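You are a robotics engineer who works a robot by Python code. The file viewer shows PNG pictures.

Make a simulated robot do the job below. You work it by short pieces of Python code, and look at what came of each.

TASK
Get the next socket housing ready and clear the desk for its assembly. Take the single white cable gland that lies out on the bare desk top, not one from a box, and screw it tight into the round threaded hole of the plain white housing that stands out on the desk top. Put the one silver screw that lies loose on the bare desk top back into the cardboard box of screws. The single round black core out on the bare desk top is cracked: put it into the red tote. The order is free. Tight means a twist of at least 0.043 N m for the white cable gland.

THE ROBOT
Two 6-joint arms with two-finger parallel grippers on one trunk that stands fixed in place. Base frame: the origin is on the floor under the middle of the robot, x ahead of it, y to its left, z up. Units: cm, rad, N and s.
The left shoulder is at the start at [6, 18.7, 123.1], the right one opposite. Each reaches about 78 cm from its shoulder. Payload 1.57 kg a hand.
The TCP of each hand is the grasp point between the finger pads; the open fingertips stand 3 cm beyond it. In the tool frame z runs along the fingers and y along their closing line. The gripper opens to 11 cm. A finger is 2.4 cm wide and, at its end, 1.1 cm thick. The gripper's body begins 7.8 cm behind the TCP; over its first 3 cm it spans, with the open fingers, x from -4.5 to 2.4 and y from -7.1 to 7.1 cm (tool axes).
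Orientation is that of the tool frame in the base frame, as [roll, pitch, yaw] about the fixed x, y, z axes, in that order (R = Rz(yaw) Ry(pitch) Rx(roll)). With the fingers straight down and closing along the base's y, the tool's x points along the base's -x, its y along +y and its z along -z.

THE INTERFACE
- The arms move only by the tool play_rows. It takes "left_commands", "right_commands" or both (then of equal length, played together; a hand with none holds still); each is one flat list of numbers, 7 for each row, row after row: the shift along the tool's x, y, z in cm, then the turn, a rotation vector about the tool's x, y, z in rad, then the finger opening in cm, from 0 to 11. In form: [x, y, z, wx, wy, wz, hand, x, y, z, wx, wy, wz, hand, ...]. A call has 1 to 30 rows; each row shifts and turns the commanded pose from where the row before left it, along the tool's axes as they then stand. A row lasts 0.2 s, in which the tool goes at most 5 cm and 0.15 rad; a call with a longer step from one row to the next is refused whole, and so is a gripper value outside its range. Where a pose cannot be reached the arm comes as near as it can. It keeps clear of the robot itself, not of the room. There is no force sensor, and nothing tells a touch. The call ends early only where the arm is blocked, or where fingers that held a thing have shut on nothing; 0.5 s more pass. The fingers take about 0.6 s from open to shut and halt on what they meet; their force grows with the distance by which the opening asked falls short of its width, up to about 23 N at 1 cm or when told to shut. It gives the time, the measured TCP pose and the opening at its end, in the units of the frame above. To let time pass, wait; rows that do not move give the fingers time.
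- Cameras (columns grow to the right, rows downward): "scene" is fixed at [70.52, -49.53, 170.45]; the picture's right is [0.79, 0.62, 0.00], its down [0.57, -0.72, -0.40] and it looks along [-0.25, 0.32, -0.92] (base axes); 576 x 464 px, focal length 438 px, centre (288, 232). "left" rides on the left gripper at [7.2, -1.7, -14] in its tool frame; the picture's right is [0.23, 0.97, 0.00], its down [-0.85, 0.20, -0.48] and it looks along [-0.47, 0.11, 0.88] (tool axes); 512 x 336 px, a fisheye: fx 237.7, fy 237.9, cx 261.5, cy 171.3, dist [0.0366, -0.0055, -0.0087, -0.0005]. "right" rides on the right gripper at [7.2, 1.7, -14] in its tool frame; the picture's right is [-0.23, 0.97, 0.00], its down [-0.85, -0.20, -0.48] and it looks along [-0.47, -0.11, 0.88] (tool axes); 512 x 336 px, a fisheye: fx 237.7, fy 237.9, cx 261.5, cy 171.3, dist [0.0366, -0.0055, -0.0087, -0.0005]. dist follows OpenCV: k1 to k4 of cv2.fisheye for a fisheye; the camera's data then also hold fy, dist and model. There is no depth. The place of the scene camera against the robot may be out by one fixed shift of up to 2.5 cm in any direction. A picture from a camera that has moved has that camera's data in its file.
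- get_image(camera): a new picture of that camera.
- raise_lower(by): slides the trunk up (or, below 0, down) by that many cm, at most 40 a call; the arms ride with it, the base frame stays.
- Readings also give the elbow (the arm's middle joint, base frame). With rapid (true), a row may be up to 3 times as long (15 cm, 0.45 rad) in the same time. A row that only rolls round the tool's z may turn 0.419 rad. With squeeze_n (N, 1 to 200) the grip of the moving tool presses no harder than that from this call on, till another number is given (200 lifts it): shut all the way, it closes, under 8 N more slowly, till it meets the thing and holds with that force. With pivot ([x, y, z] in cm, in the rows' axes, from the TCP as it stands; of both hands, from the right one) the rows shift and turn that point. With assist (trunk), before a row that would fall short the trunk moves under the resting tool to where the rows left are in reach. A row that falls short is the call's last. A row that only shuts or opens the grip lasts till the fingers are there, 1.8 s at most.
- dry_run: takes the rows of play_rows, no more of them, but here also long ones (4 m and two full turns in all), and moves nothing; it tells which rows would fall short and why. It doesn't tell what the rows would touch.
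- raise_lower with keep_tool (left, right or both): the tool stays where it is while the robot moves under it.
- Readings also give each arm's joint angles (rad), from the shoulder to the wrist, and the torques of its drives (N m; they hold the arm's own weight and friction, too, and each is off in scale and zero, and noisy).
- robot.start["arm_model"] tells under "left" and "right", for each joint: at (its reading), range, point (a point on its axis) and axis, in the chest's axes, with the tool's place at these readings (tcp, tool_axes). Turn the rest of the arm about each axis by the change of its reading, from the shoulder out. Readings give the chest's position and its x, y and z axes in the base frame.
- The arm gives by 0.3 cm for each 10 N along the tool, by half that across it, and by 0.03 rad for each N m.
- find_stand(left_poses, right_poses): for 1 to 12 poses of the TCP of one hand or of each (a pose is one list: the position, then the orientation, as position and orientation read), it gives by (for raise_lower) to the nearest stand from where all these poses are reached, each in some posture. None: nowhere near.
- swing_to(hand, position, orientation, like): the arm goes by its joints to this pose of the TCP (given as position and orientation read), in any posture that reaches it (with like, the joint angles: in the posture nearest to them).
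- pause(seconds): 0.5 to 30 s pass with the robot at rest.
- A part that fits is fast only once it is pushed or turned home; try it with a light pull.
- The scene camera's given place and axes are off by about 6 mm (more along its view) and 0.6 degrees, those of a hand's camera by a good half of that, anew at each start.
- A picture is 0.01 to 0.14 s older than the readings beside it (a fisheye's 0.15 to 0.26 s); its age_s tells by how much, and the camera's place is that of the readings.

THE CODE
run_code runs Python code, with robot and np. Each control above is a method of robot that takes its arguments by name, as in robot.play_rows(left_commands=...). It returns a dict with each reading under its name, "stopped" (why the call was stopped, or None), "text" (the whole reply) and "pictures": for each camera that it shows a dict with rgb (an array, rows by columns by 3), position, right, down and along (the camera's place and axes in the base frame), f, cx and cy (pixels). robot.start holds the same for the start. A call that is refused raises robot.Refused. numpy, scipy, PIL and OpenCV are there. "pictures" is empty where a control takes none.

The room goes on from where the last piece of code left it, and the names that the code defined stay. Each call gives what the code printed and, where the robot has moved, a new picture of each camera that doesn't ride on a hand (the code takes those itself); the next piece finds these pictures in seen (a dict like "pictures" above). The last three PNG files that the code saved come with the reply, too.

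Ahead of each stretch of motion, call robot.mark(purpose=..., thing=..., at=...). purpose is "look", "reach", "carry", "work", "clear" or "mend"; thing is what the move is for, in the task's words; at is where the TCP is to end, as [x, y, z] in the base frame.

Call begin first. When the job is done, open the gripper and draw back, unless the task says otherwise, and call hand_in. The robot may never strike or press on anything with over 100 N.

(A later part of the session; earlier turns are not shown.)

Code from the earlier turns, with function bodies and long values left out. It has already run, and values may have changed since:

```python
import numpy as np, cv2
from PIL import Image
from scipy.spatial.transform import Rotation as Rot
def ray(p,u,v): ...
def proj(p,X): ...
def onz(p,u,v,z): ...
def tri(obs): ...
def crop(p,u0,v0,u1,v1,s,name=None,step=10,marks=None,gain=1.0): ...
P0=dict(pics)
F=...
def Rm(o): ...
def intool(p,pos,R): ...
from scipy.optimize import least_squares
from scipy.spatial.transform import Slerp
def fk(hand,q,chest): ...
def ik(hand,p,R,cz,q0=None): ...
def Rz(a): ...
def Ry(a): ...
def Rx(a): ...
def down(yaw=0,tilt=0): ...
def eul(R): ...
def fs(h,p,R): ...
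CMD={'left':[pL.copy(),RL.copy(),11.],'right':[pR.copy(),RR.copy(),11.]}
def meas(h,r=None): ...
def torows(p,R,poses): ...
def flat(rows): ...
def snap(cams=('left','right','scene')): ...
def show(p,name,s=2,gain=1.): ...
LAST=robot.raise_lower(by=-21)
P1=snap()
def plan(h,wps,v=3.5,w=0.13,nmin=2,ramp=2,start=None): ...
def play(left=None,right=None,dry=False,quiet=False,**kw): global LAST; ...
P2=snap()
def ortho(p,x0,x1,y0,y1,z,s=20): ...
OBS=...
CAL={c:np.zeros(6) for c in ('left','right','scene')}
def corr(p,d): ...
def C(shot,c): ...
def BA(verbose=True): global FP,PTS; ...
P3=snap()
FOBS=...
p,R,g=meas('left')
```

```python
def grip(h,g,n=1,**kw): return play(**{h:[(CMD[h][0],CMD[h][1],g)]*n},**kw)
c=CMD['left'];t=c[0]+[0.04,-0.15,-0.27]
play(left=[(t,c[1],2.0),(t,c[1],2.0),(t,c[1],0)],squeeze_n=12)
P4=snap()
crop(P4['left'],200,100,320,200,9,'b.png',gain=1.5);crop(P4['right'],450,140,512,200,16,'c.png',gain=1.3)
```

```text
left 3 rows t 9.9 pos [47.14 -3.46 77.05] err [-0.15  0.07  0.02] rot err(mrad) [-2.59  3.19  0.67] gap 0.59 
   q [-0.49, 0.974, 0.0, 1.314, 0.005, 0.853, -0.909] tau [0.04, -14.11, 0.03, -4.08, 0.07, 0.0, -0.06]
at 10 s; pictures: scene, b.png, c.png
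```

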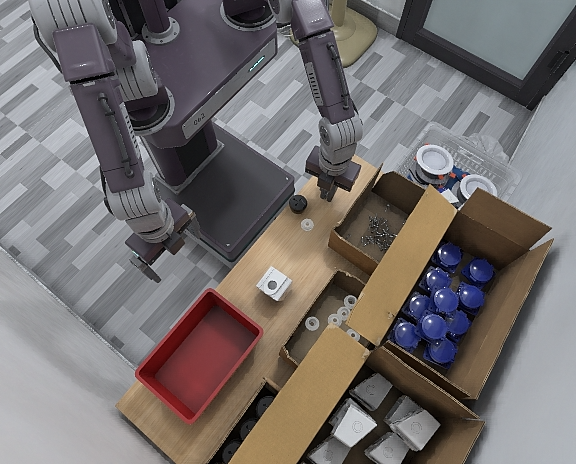

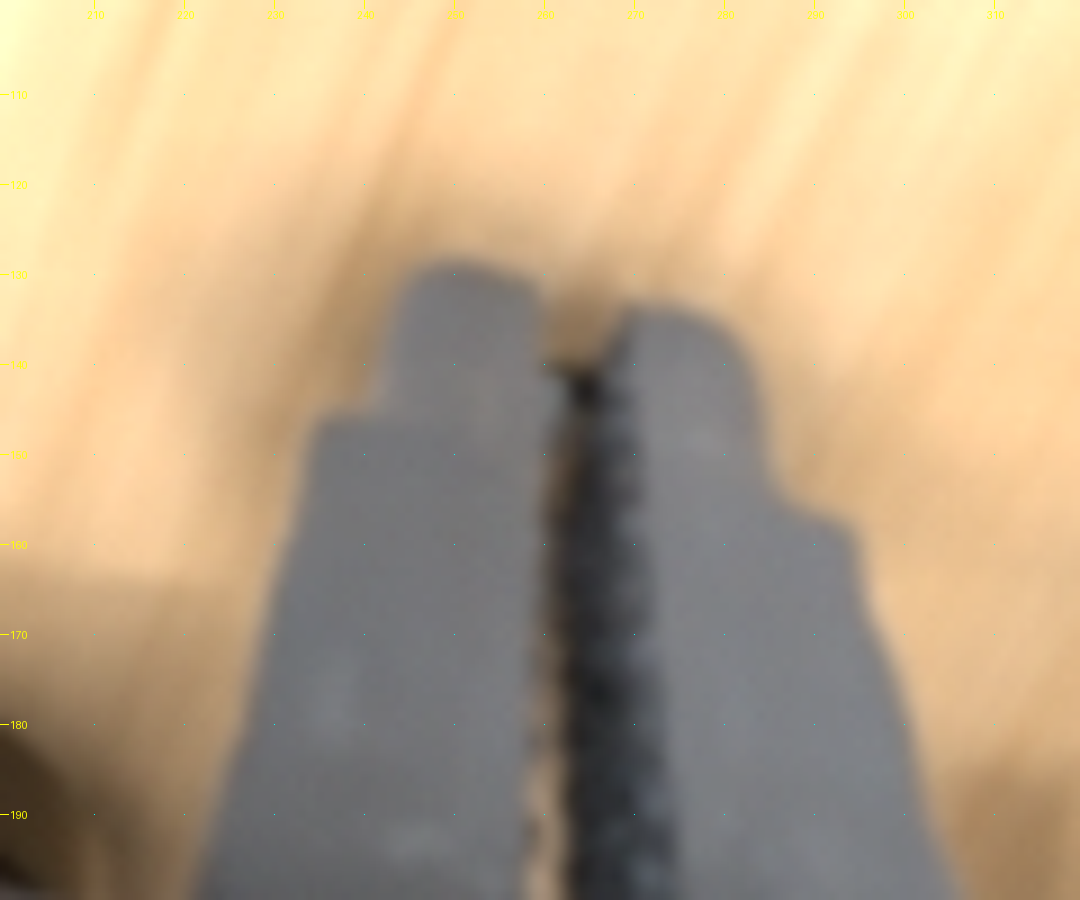

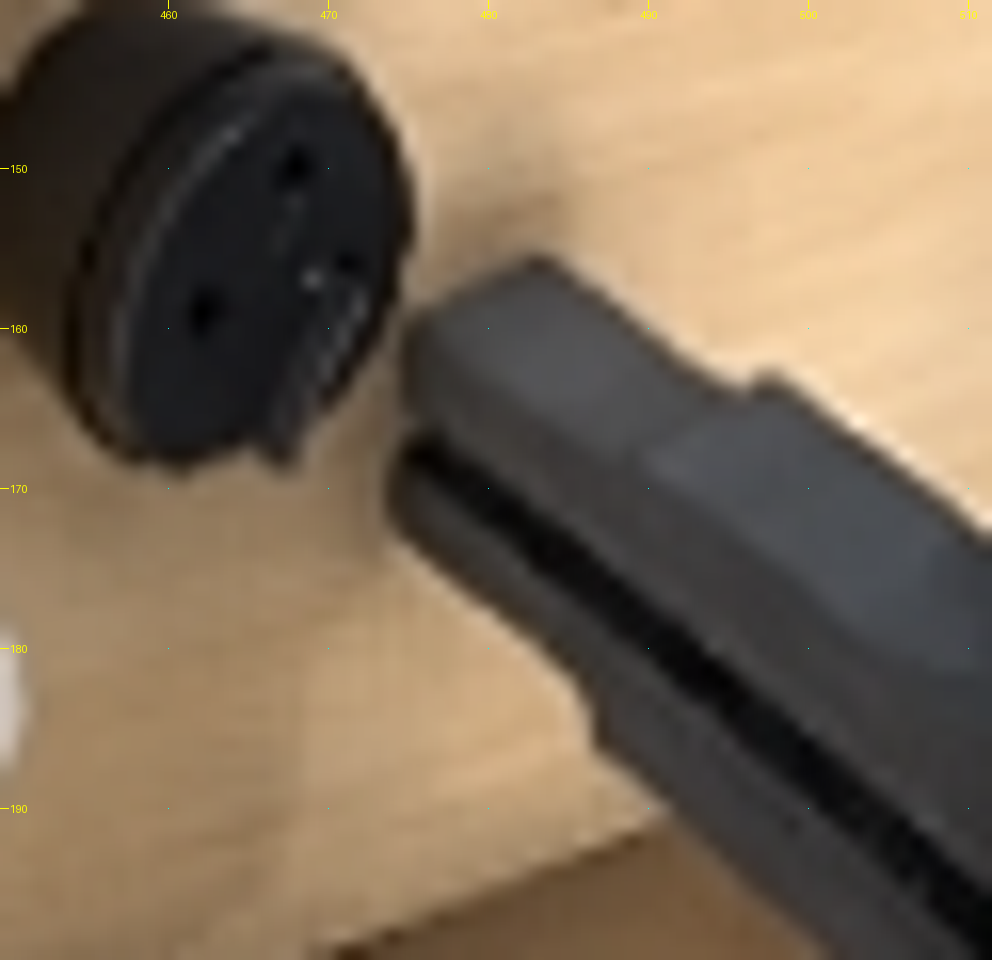

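```python
def lean(head,t): return Rz(head)@Ry(-t)@Rz(-head)
robot.mark(purpose='carry',thing='silver screw',at=[60,-3.5,79.7])
Rb=lean(-22,15)@down(-30)
play(left=plan('left',[([47.6,-3.5,83],lean(-22,1)@down(-72),0),([50.5,-3.5,89.3],lean(-22,6)@down(-55),0),([55.5,-3.5,90.3],lean(-22,12)@down(-38),0),([59.3,-3.5,87],Rb,0)],v=3))
P5=snap()
show(P5['left'],'a.png',gain=1.4);crop(P5['right'],420,130,512,280,7,'c.png',gain=1.3)
```

```text
left 11 rows t 12.6 pos [59.01 -3.27 86.95] err [-0.29  0.23 -0.05] rot err(mrad) [ 0.03  1.36 -2.31] gap 0.59 
   q [-0.393, 1.007, 0.0, 0.852, -0.002, 1.018, -0.131] tau [-0.45, -14.72, -0.24, -4.74, -0.02, -0.21, -0.06]
at 13 s; pictures: scene, a.png, c.png
```

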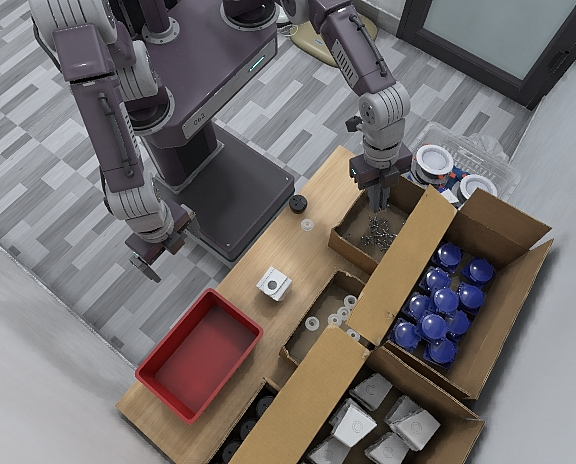

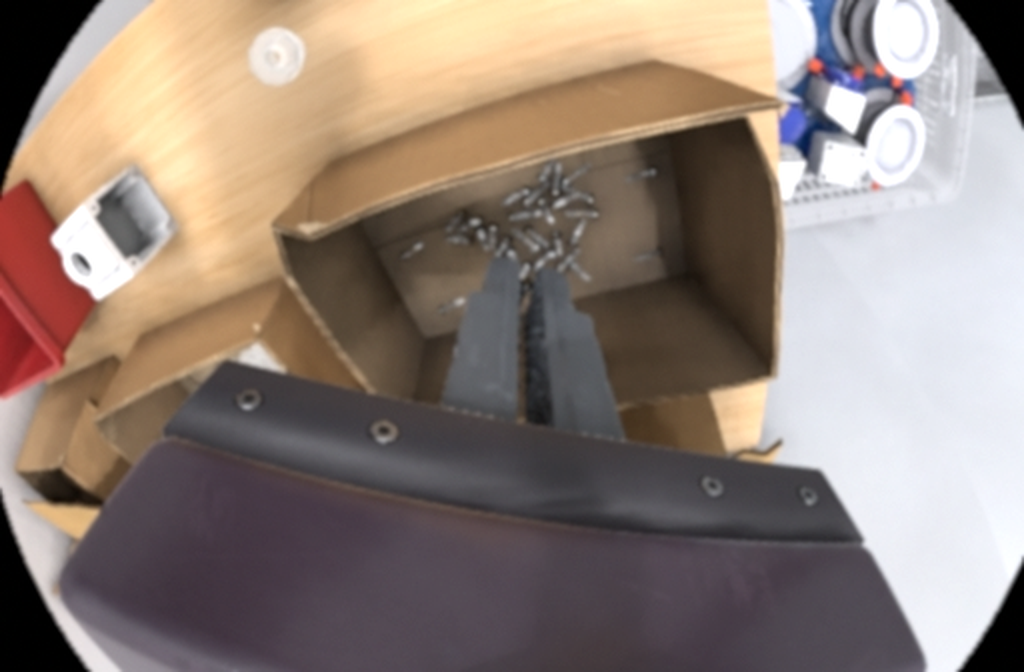

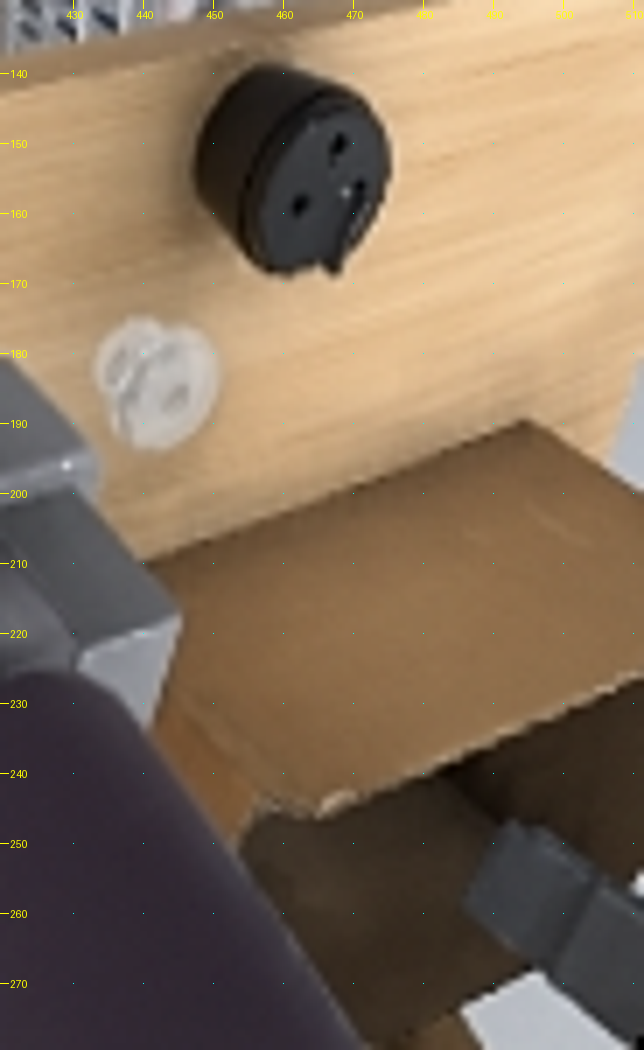

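```python
pl=plan('left',[([60.5,-3.9,79.3],Rb,0)],v=3)
play(left=pl)
P6=snap(('left',))
robot.mark(purpose='clear',thing='silver screw',at=[60.5,-3.9,79.3])
grip('left',2.5)
P7=snap(('left',))
Image.fromarray(np.hstack([np.array(crop(q['left'],200,70,330,200,5,gain=2.2)) for q in (P6,P7)])).save('a.png')
show(P7['left'],'b.png',gain=1.3)
crop(P5['left'],15,5,165,160,7,'c.png',gain=1.1)
```

```text
left 5 rows t 14.0 pos [60.35 -3.8  79.05] err [-0.15  0.1  -0.25] rot err(mrad) [ 0.03  1.36 -2.31] gap 0.59 
   q [-0.393, 1.206, 0.0, 0.756, -0.002, 0.916, -0.133] tau [0.08, -16.2, -0.14, -4.64, 0.08, -0.36, -0.13]
left 1 rows t 14.8 pos [60.38 -3.8  79.07] err [-0.12  0.1  -0.23] rot err(mrad) [ 1.7   0.39 -1.8 ] gap 2.47 
   q [-0.393, 1.211, 0.0, 0.745, -0.002, 0.923, -0.133] tau [-0.28, -16.33, -0.11, -4.67, 0.03, -0.3, -0.09]
at 15 s; pictures: scene, a.png, b.png, c.png
```

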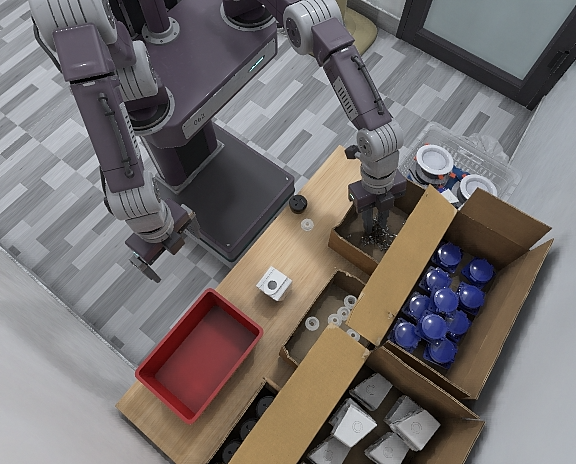

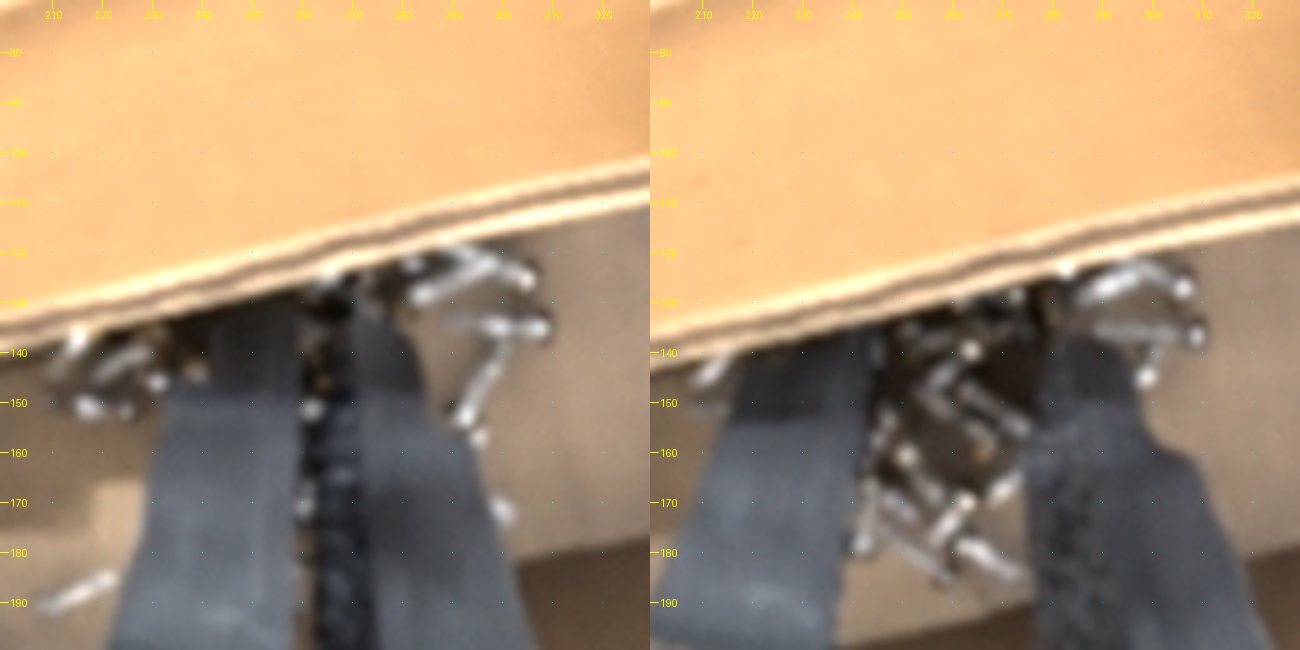

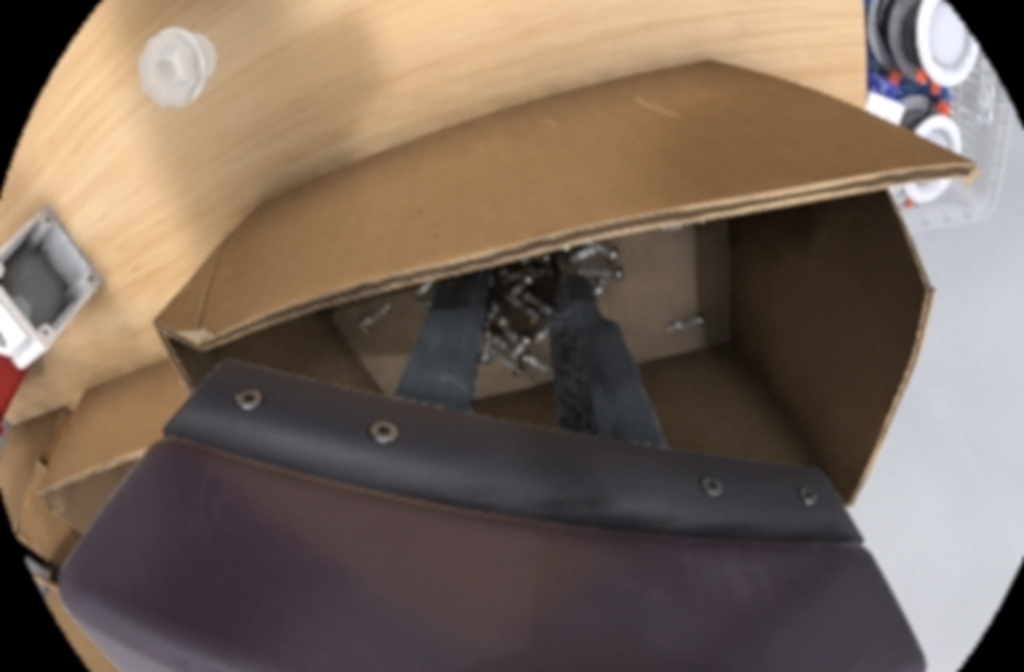

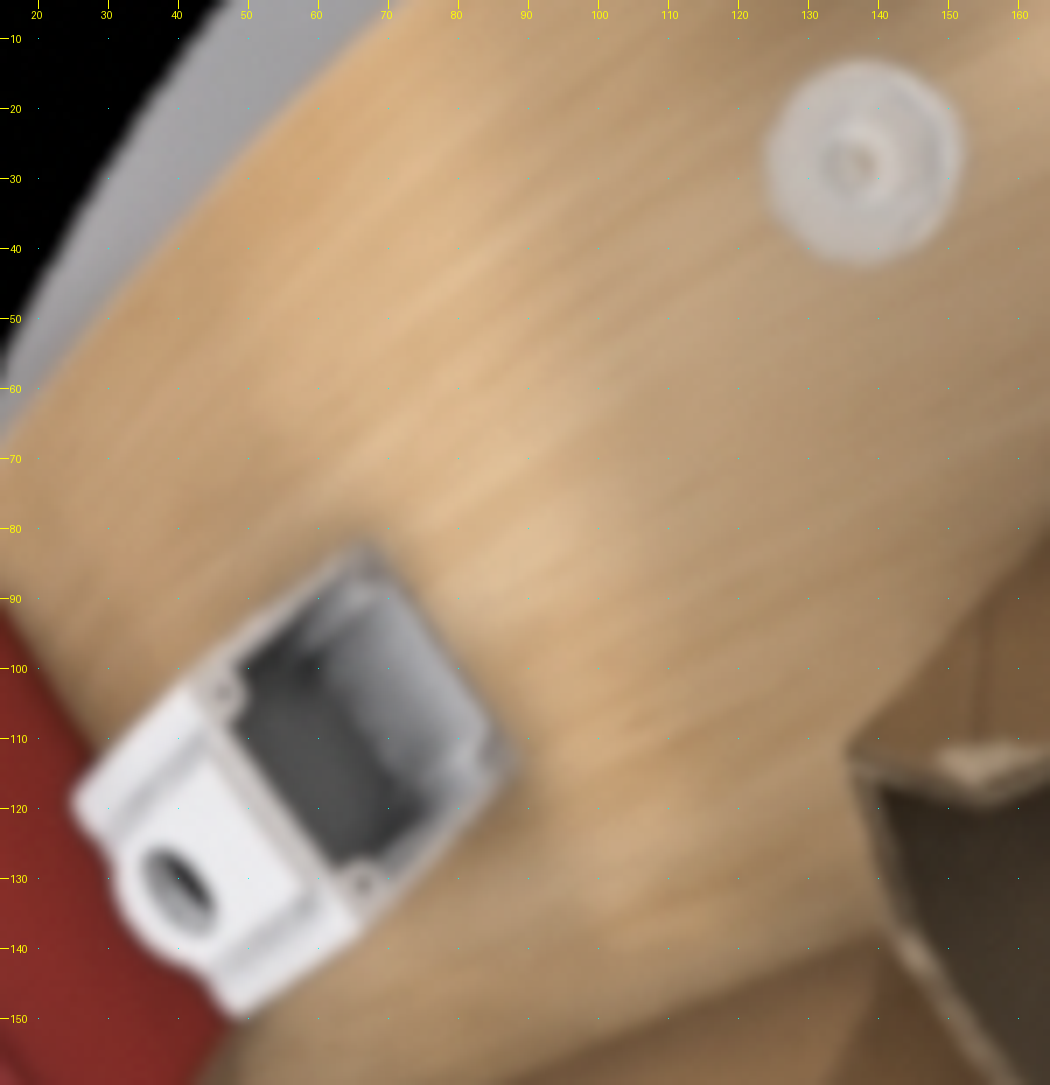

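```python
Rw=down(-88,45)
print(ik('left',np.array([48,5.5,90]),Rw,102,LAST['left_joint angles']))
robot.mark(purpose='clear',thing='silver screw',at=[48,5.5,90])
sl=Slerp([0,1],Rot.from_matrix([Rb,Rw]))
play(left=plan('left',[([59,-3.3,86.5],Rb,2.5),([56.5,-1.5,91],sl(.25).as_matrix(),3),([48,5.5,90],Rw,8)],v=3.5))
P8=snap()
show(P8['left'],'a.png',gain=1.1)
crop(P7['left'],55,0,125,65,14,'b.png',gain=1.1)
```

```text
(array([ 0.1 ,  0.69,  0.  ,  1.63,  0.91,  1.1 , -2.18]), np.float64(2.033028727692565e-14))
left 13 rows t 18.3 pos [47.97  5.65 89.88] err [-0.03  0.15 -0.12] rot err(mrad) [-3.54 -1.95  0.13] gap 8.11 
   q [0.103, 0.693, 0.0, 1.639, 0.92, 1.101, -2.201] tau [-0.24, -11.85, -0.24, -3.82, 0.74, 0.59, -0.04]
at 18 s; pictures: scene, a.png, b.png
```

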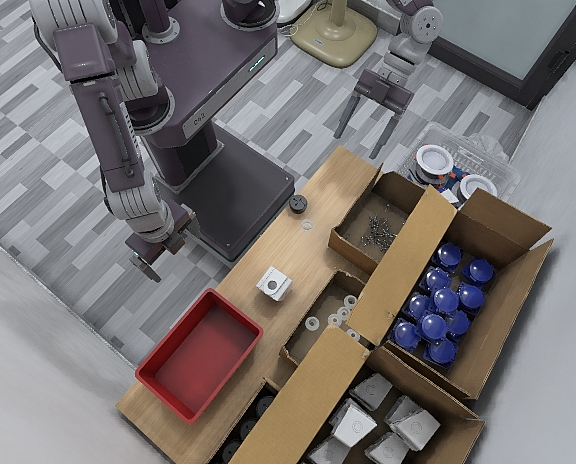

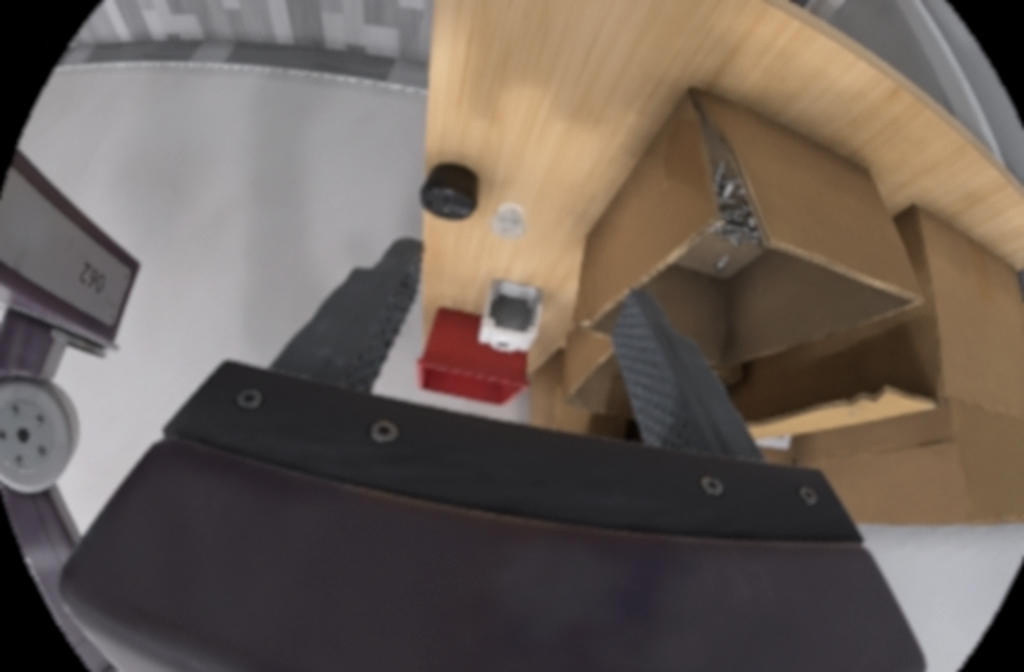

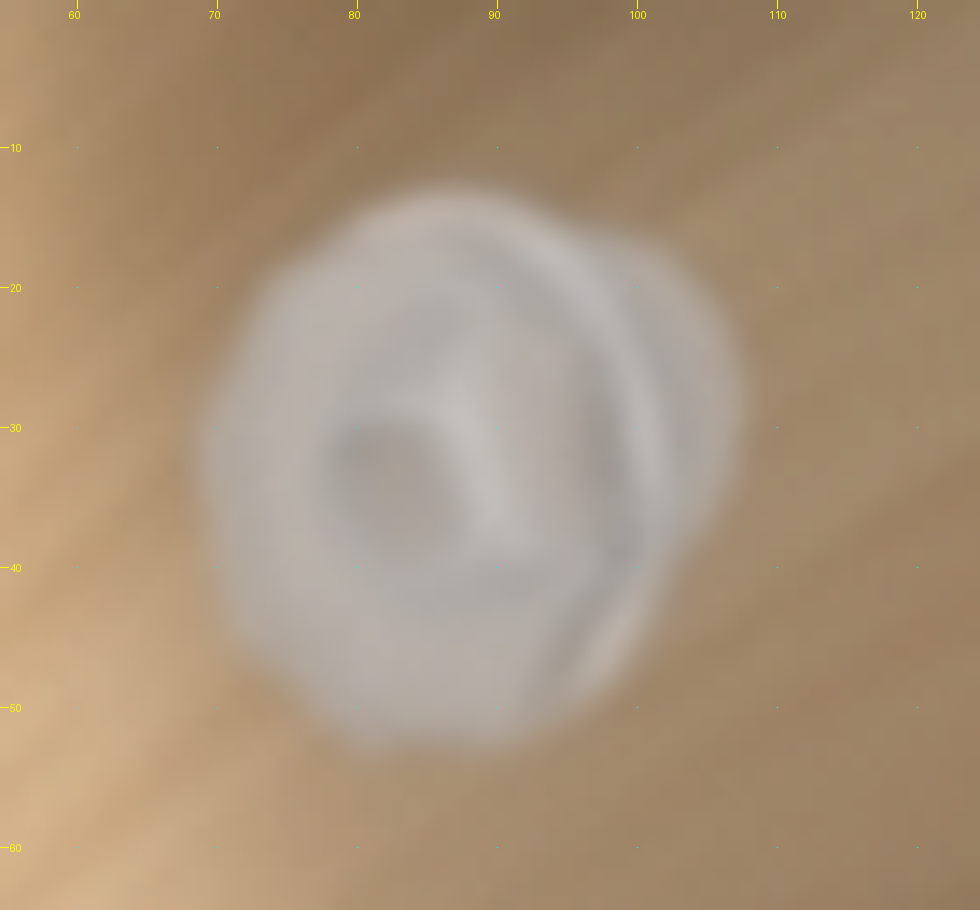

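```python
robot.mark(purpose='reach',thing='black core',at=[43,-10,77.6])
play(right=plan('right',[([39.5,-18,86],down(0),8),([43,-10,81.5],down(0),7)],v=4))
P9=snap()
show(P9['right'],'a.png',gain=1.1)
crop(P9['right'],210,90,320,220,8,'b.png',gain=1.2)
```

```text
right 10 rows t 21.6 pos [42.92 -9.65 81.37] err [-0.08  0.35 -0.13] rot err(mrad) [-0.61  5.    5.59] gap 7.12 
   q [-0.239, 0.63, 0.0, 1.827, 0.002, 0.688, 0.232] tau [1.01, -10.57, 0.3, -2.95, 0.0, 0.03, -0.08]
at 22 s; pictures: scene, a.png, b.png
```

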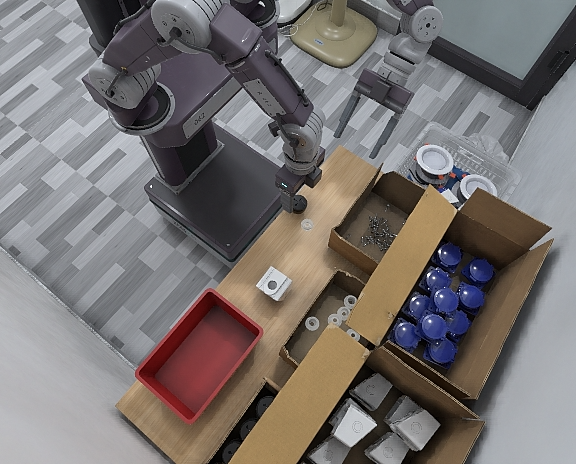

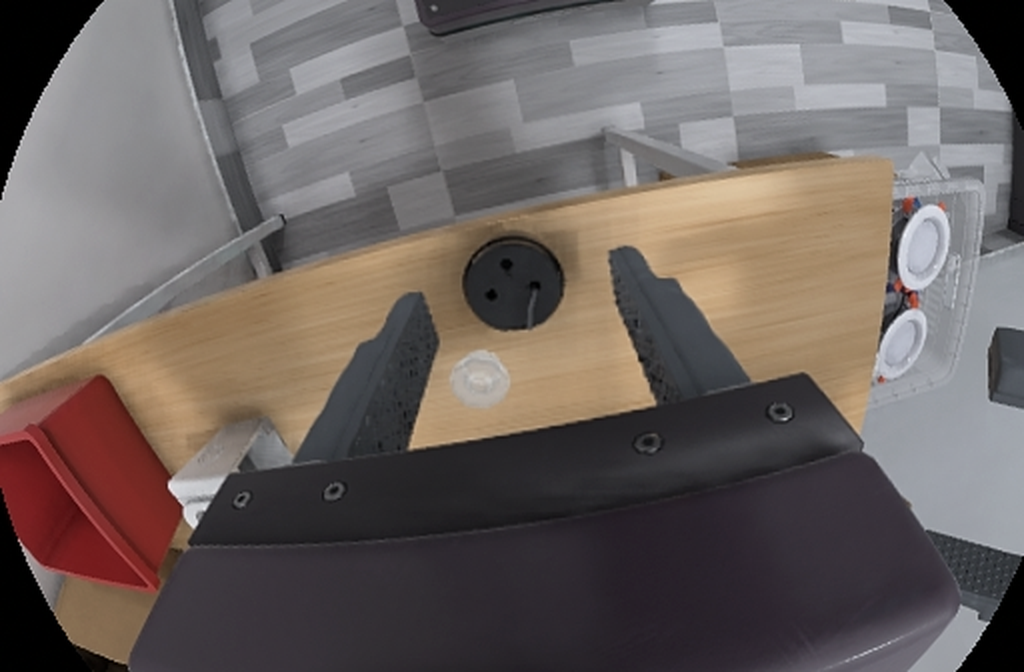

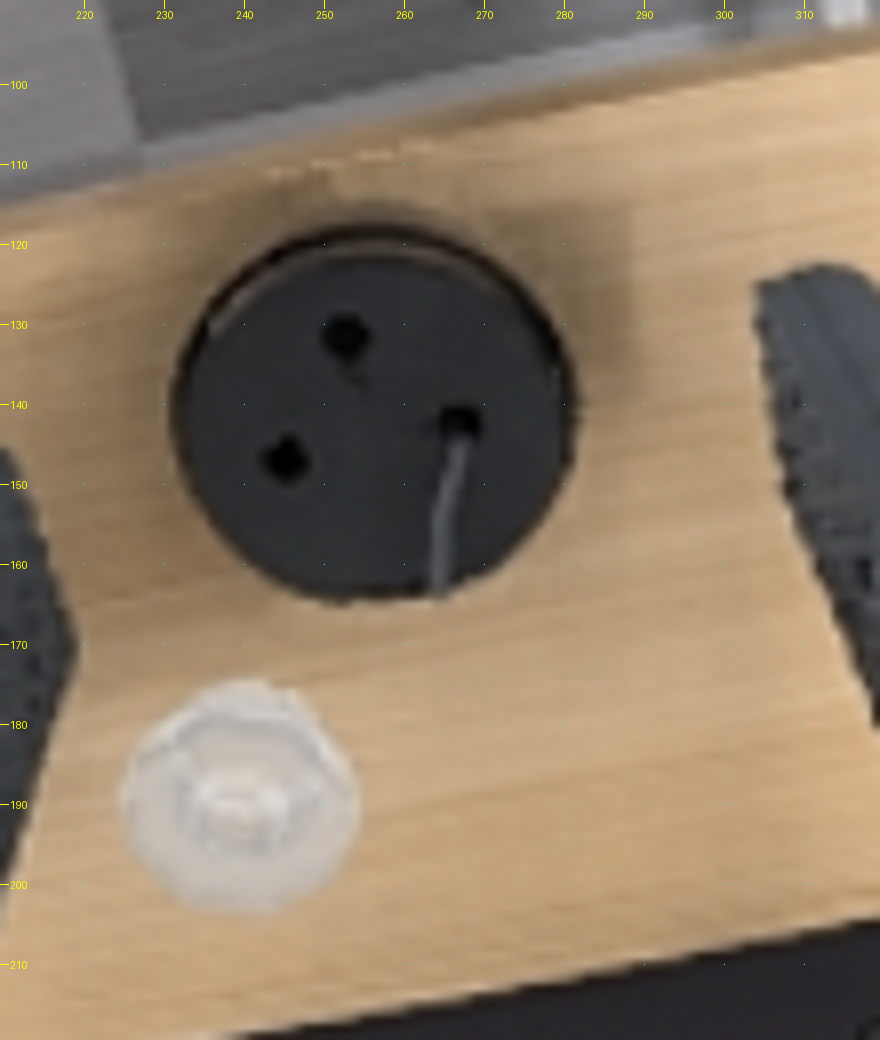

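```python
OBS['ca'].append((P9,'right',252.6,131.5));OBS['cb'].append((P9,'right',245.2,146.8));OBS['cc'].append((P9,'right',266.8,142.6))
OBS['corner'].append((P9,'right',445,79.5))
OBS['hole'].append((P5,'left',40.3,132));
OBS['h1'].append((P5,'left',41.5,101.5));OBS['h2'].append((P5,'left',65.7,138));OBS['h3'].append((P5,'left',48.3,150));OBS['h4'].append((P5,'left',24.5,119))
FOBS+=[(P9,'right','right',1,1,303.5,125),(P9,'right','right',-1,-1,219.3,170.5),(P9,'right','right',1,-1,210.3,145.5),(P9,'right','right',-1,1,307.3,152.5)]
BA()
c9=C(P9,'right')
def circ(P):
    P=np.array(P)[:,:2];A=np.c_[2*P,np.ones(len(P))];s=np.linalg.lstsq(A,(P**2).sum(1),rcond=None)[0];return s[:2],2*np.sqrt(s[2]+s[:2]@s[:2])
cc,dd=circ([onz(c9,u,v,76.5) for u,v in [(230.7,141),(281.8,141),(256,117.8),(253,164.6),(238,158),(274,157.5),(238,124.5),(274,124.5)]])
print(cc,dd)
assert np.linalg.norm(cc-[43,-10])<.6
robot.mark(purpose='reach',thing='black core',at=[float(cc[0]),float(cc[1]),77.6])
pl=plan('right',[([cc[0]+.05,cc[1]-.25,77.7],down(0),6)],v=2)
play(right=pl)
P10=snap(('right','left'))
grip('right',0,squeeze_n=12)
P11=snap(('right','left'))
show(P11['right'],'a.png',gain=1.1)
crop(P10['right'],210,170,270,225,16,'b.png',gain=1.2)
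```

```text
left [-0.12  0.1   0.46] [-5.42  8.08  0.77]
right [ 0.14 -0.1   0.16] [-4.05 -0.87 -0.02]
scene [ 0.16 -0.01  0.71] [-9.41  3.38  2.58]
fp [-0.08  0.06 -0.06] rms 0.8655880330369927 max 3.4010227311241437
head [47.15 -2.86 74.31] +- [0.05 0.05 0.16]
tip [47.41 -4.42 74.18] +- [0.06 0.06 0.16]
ca [ 42.03 -10.04  76.77] +- [0.05 0.06 0.14]
cb [ 43.23 -10.97  76.77] +- [0.06 0.06 0.15]
cc [43.24 -9.11 76.74] +- [0.06 0.06 0.15]
corner [40.95 11.01 73.64] +- [0.08 0.13 0.25]
boxbl [54.8   4.56 74.04] +- [0.14 0.09 0.23]
boxtl [54.46  6.74 84.16] +- [0.17 0.1  0.22]
hole [ 51.75 -30.49  79.9 ] +- [0.1  0.12 0.17]
h1 [ 48.79 -27.16  79.34] +- [0.1  0.12 0.17]
h2 [ 54.35 -26.97  79.6 ] +- [0.1  0.11 0.17]
h3 [ 54.59 -32.45  79.55] +- [0.11 0.13 0.17]
h4 [ 48.95 -32.64  79.5 ] +- [0.1  0.12 0.16]
[ 43.11 -10.05] 4.32477346441398
right 4 rows t 22.9 pos [ 43.06 -10.2   77.6 ] err [-0.1  0.1 -0.1] rot err(mrad) [-2.6   2.99  5.6 ] gap 6.13 
   q [-0.225, 0.721, 0.0, 1.841, -0.002, 0.581, 0.223] tau [0.2, -10.86, 0.34, -2.33, -0.04, -0.13, -0.03]
right 1 rows t 24.1 pos [ 43.05 -10.2   77.65] err [-0.11  0.1  -0.05] rot err(mrad) [0.59 0.   4.59] gap 4.27 
   q [-0.225, 0.719, 0.0, 1.845, 0.002, 0.578, 0.218] tau [0.27, -9.55, 0.35, -2.09, 0.04, 0.1, -0.07]
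at 24 s; pictures: scene, a.png, b.png
```

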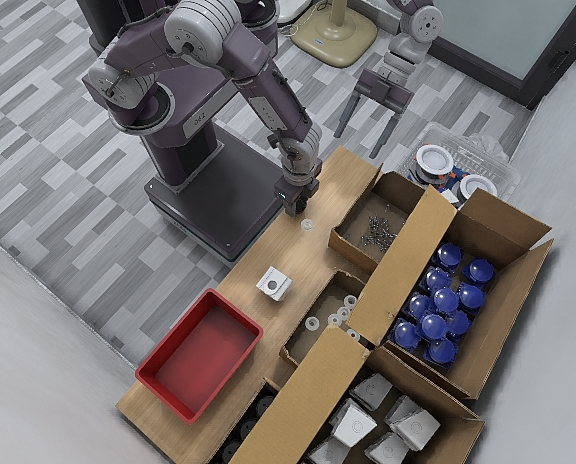

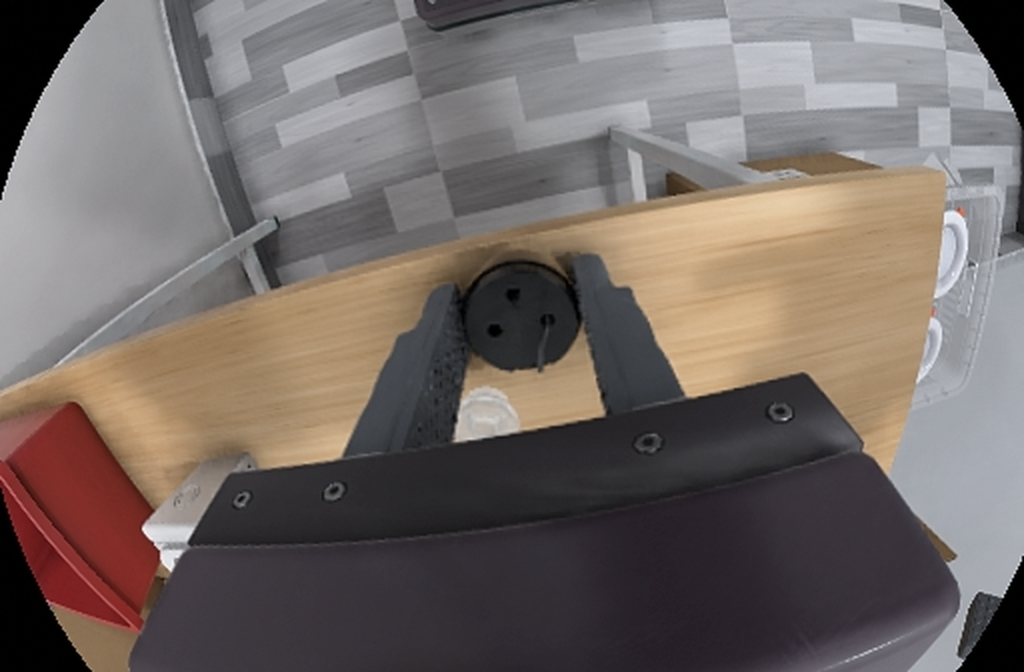

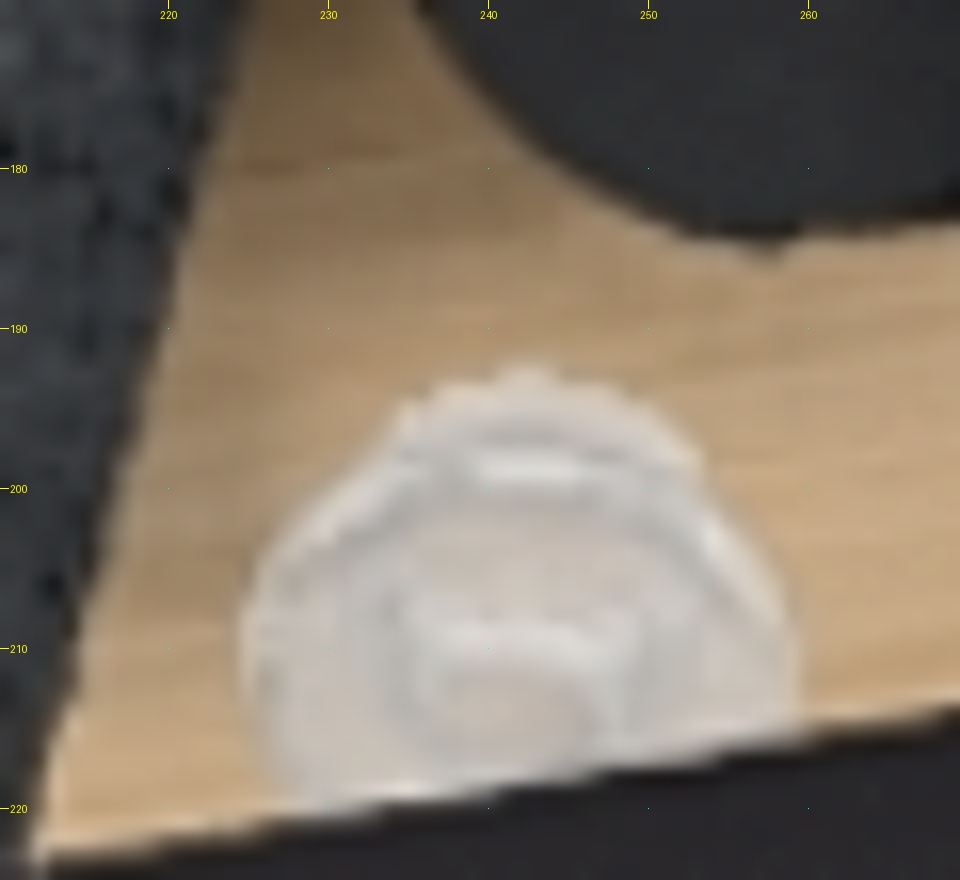

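```python
cS,cL,cR=C(P0,'scene'),C(P0,'left'),C(P0,'right')
print(tri([(cS,209.5,289),(cL,48,48),(cR,267,146.5)]),tri([(cS,261,331),(cL,49.5,113),(cR,281.5,208)]),tri([(cS,190,422),(cR,190,223),(cL,3,105)]))
robot.mark(purpose='carry',thing='black core',at=[49,-47.8,78.1])
play(right=plan('right',[([43.3,-12,83.5],None,0),([45.5,-28,89],None,0),([48.3,-44.5,89],None,0),([49,-47.8,84],None,0),([49,-47.8,78.25],None,0)],v=3.8,ramp=3))
P12=snap()
show(P12['right'],'a.png',gain=1.3)
```

```text
(array([ 42.41, -39.55,  81.89]), [0.2, 0.19, 0.05]) (array([ 56.53, -39.59,  81.98]), [0.09, 0.11, 0.13]) (array([ 56.46, -60.63,  81.9 ]), [0.22, 0.04, 0.24])
right 17 rows t 28.4 pos [ 48.93 -47.81  78.18] err [-0.07 -0.01 -0.07] rot err(mrad) [2.59 0.01 4.59] gap 4.27 
   q [0.593, 1.162, 0.0, 0.85, 0.0, 1.129, -0.599] tau [0.16, -13.83, 0.47, -3.46, 0.0, -0.02, -0.04]
at 28 s; pictures: scene, a.png
```

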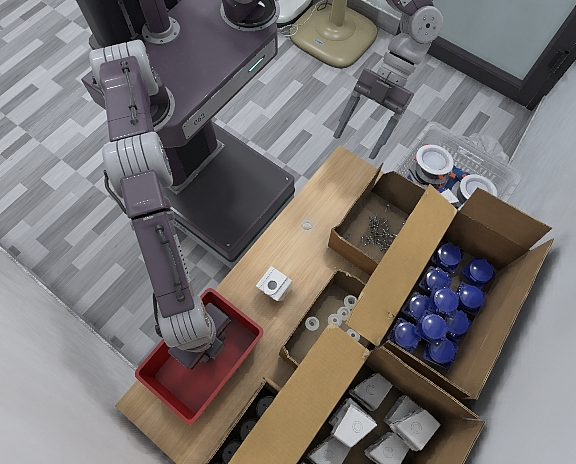

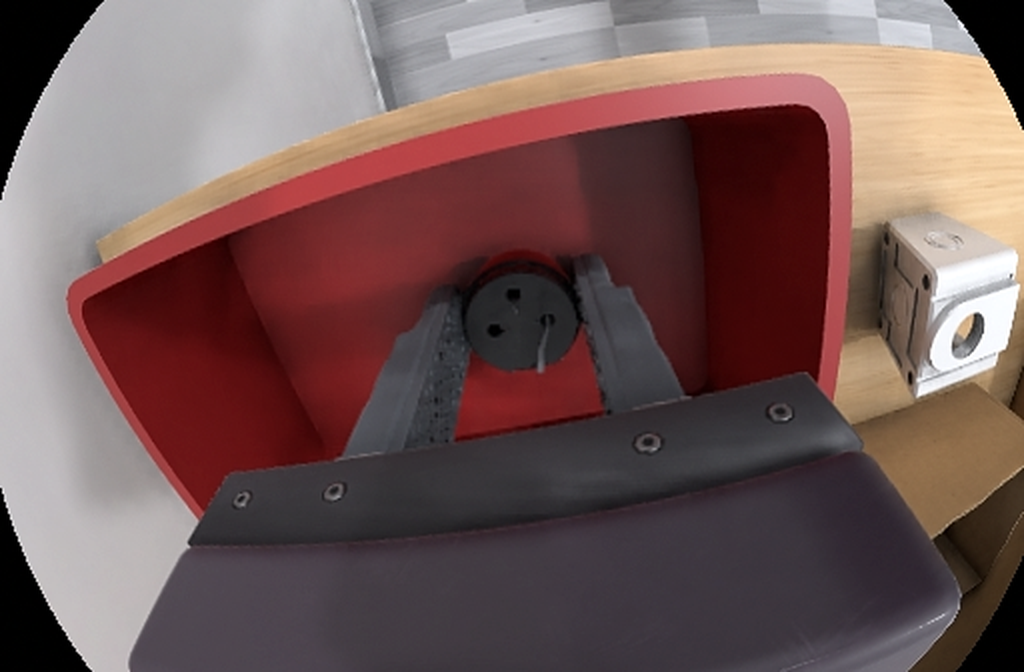

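```python
c=CMD['right'];t=c[0]+[0,0,-0.22]
play(right=[(t,c[1],0),(t,c[1],6.2)])
P13=snap(('right',))
crop(P13['right'],430,95,512,205,10,'a.png',gain=.95)
def enh(a,lo=110,hi=200):
    g=a[...,2].astype(float); return np.clip((g-lo)/(hi-lo)*255,0,255).astype(np.uint8)
ims=[]
for s,cn in ((P5,'left'),(P7,'left'),(P1,'left'),(P9,'right'),(P10,'right'),(P2,'right')):
    a=ortho(C(s,cn),45.5,50.5,-15.5,-10.5,75.5,80); b=a[...,2]; ims.append(enh(a,np.percentile(b,99.5)-60,np.percentile(b,99.5)+3))
Image.fromarray(np.vstack([np.hstack(ims[:3]),np.hstack(ims[3:])])).save('b.png')
```

```text
right 2 rows t 29.1 pos [ 49.13 -47.79  77.99] err [ 0.13  0.01 -0.04] rot err(mrad) [2.59 2.01 4.59] gap 6.18 
   q [0.593, 1.169, 0.0, 0.843, 0.0, 1.133, -0.599] tau [0.69, -14.15, 0.4, -3.58, -0.01, -0.14, -0.07]
at 29 s; pictures: scene, a.png, b.png
```

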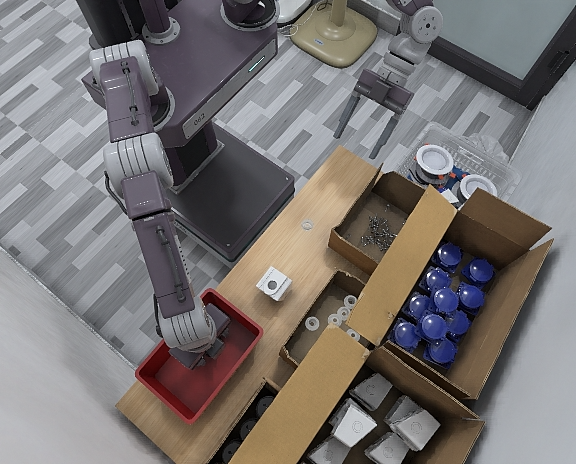

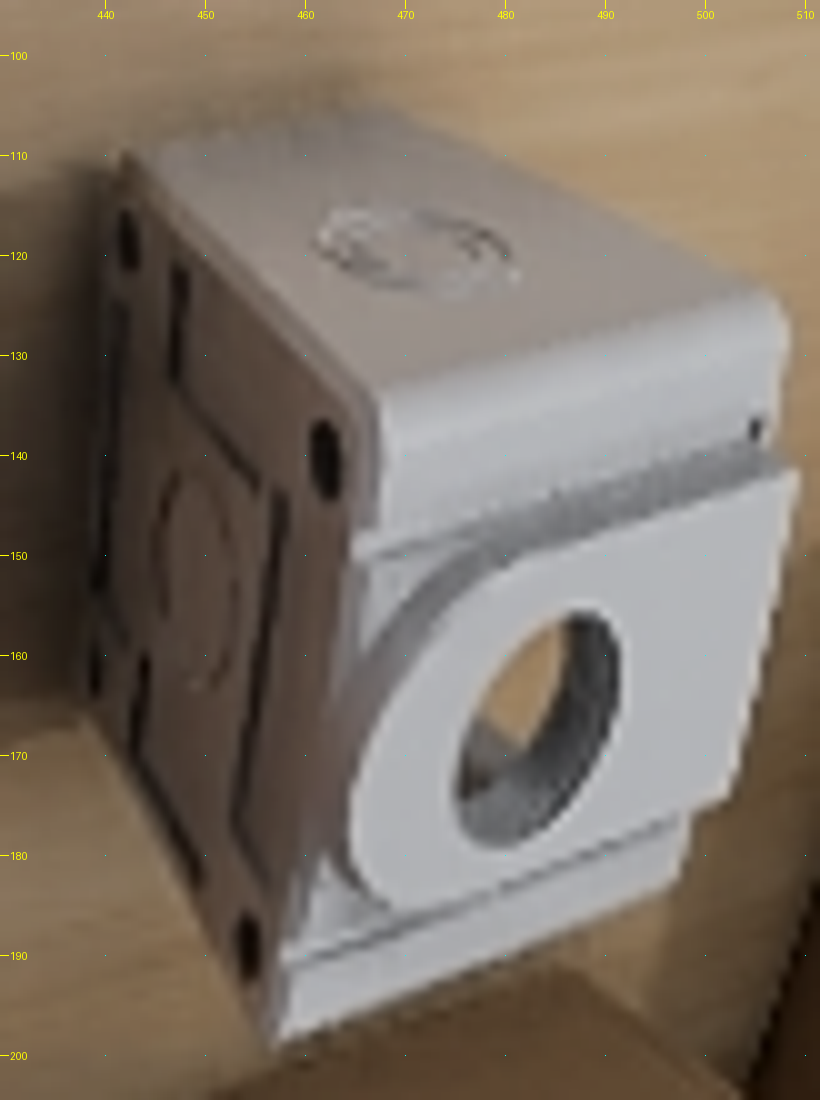

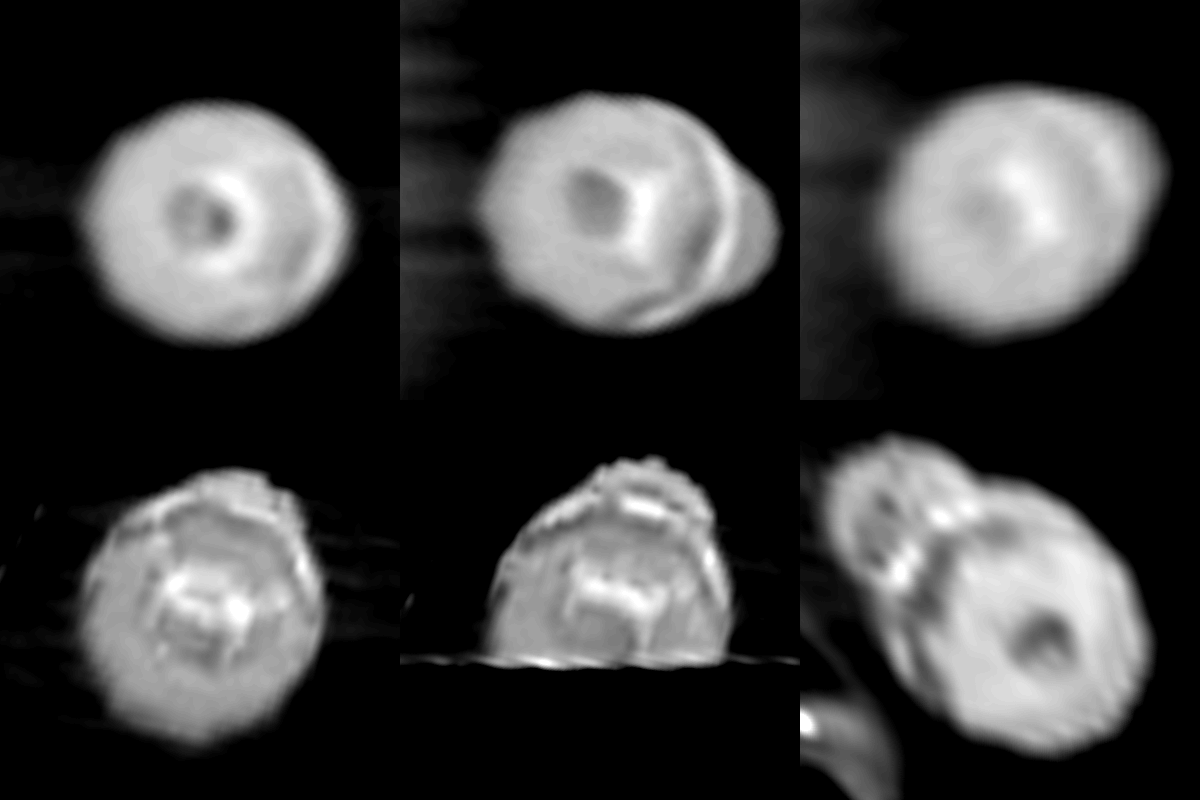

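```python
from scipy.spatial import ConvexHull
from scipy.special import erf
def sdpoly(Q,pts):
    e=ConvexHull(Q).equations; return (pts@e[:,:2].T+e[:,2]).max(1)
def ring(c,r,z,n=32,a0=0): 
    a=a0+np.arange(n)*2*np.pi/n; return np.c_[c[0]+r*np.cos(a),c[1]+r*np.sin(a),np.full(n,z)]
def prep(views):
    D=[]
    for s,cn in views:
        c=C(s,cn); uv=proj(c,[48.2,-12.95,75.3]); h=int(2.6*c['f']/np.linalg.norm(c['position']-[48.2,-13,75])*1.15)+2
        u0,v0=int(uv[0])-h,max(0,int(uv[1])-h); a=c['rgb'][v0:v0+2*h,u0:u0+2*h].astype(float)
        U,V=np.meshgrid(np.arange(a.shape[1])+u0,np.arange(a.shape[0])+v0)
        bg=np.median(np.r_[a[0],a[-1],a[:,0],a[:,-1]],0); m=a[...,2]-a[...,0]*bg[2]/bg[0]; m=np.clip(m/np.percentile(m[m>m.max()*.5],25),0,1)
        D.append((c,np.c_[U.ravel(),V.ravel()].astype(float),m,1.2 if cn=='left' else .6,(u0,v0,2*h)))
    return D
def parts(x,n=8):
    c=x[:2]; z0,rt,z1,rf,z2,ro,z3,a0=x[2:10]
    return [np.r_[ring(c,rt,z0),ring(c,rt,z1)],np.r_[ring(c,rf,z1),ring(c,rf,z2)],np.r_[ring(c,ro,z2,n,a0),ring(c,ro,z3,n,a0)]]
def fitg(D,n=8,a0=0):
    def f(x):
        r=[]
        for i,(c,pts,m,sg,_) in enumerate(D):
            off=x[10+2*i:12+2*i]
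            sd=np.min([sdpoly(proj(c,P)+off,pts) for P in parts(x,n)],0)
            r+= [(.5-.5*erf(sd/sg/1.414)-m.ravel()),off*.3]
        return np.concatenate(r)
    return least_squares(f,np.r_[48.2,-12.95,74,.9,75.2,1.5,75.4,1.45,76,a0,np.zeros(2*len(D))],diff_step=None)
D=prep(((P5,'left'),(P7,'left'),(P6,'left'),(P1,'left'),(P9,'right'),(P2,'right'),(P8,'left'),(P0,'right')))
for n,a0 in ((6,0),(6,.5),(8,0),(8,.39),(12,0)):
    s=fitg(D,n,a0); print(n,a0,s.cost,s.x[:10])
s=fitg(D,8,0);GX=s.x
ims=[]
for i,(c,pts,m,sg,(u0,v0,w)) in enumerate(D):
    im=crop(c,u0,v0,u0+w,v0+w,12,marks=np.vstack([proj(c,P)+s.x[10+2*i:12+2*i] for P in parts(s.x)]),step=100).resize((360,360));ims.append(np.array(im))
Image.fromarray(np.vstack([np.hstack(ims[:4]),np.hstack(ims[4:])])).save('b.png')
```

```text
6 0 565.9403454409587 [ 48.4  -12.81  73.72   1.01  74.91   1.47  75.3    1.2   75.9    0.47]
6 0.5 565.9923421178428 [ 48.4  -12.82  73.72   1.    74.91   1.47  75.3    1.2   75.89   0.47]
8 0 565.915847887934 [ 48.41 -12.83  73.66   1.    74.87   1.48  75.24   1.32  75.67  -0.01]
8 0.39 566.0666363528059 [ 48.41 -12.8   73.7    1.    74.89   1.47  75.33   1.18  75.83   0.66]
12 0 566.2156514986723 [ 48.4  -12.8   73.71   1.    74.89   1.47  75.34   1.13  75.86   0.1 ]
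at 29 s; pictures: b.png
```

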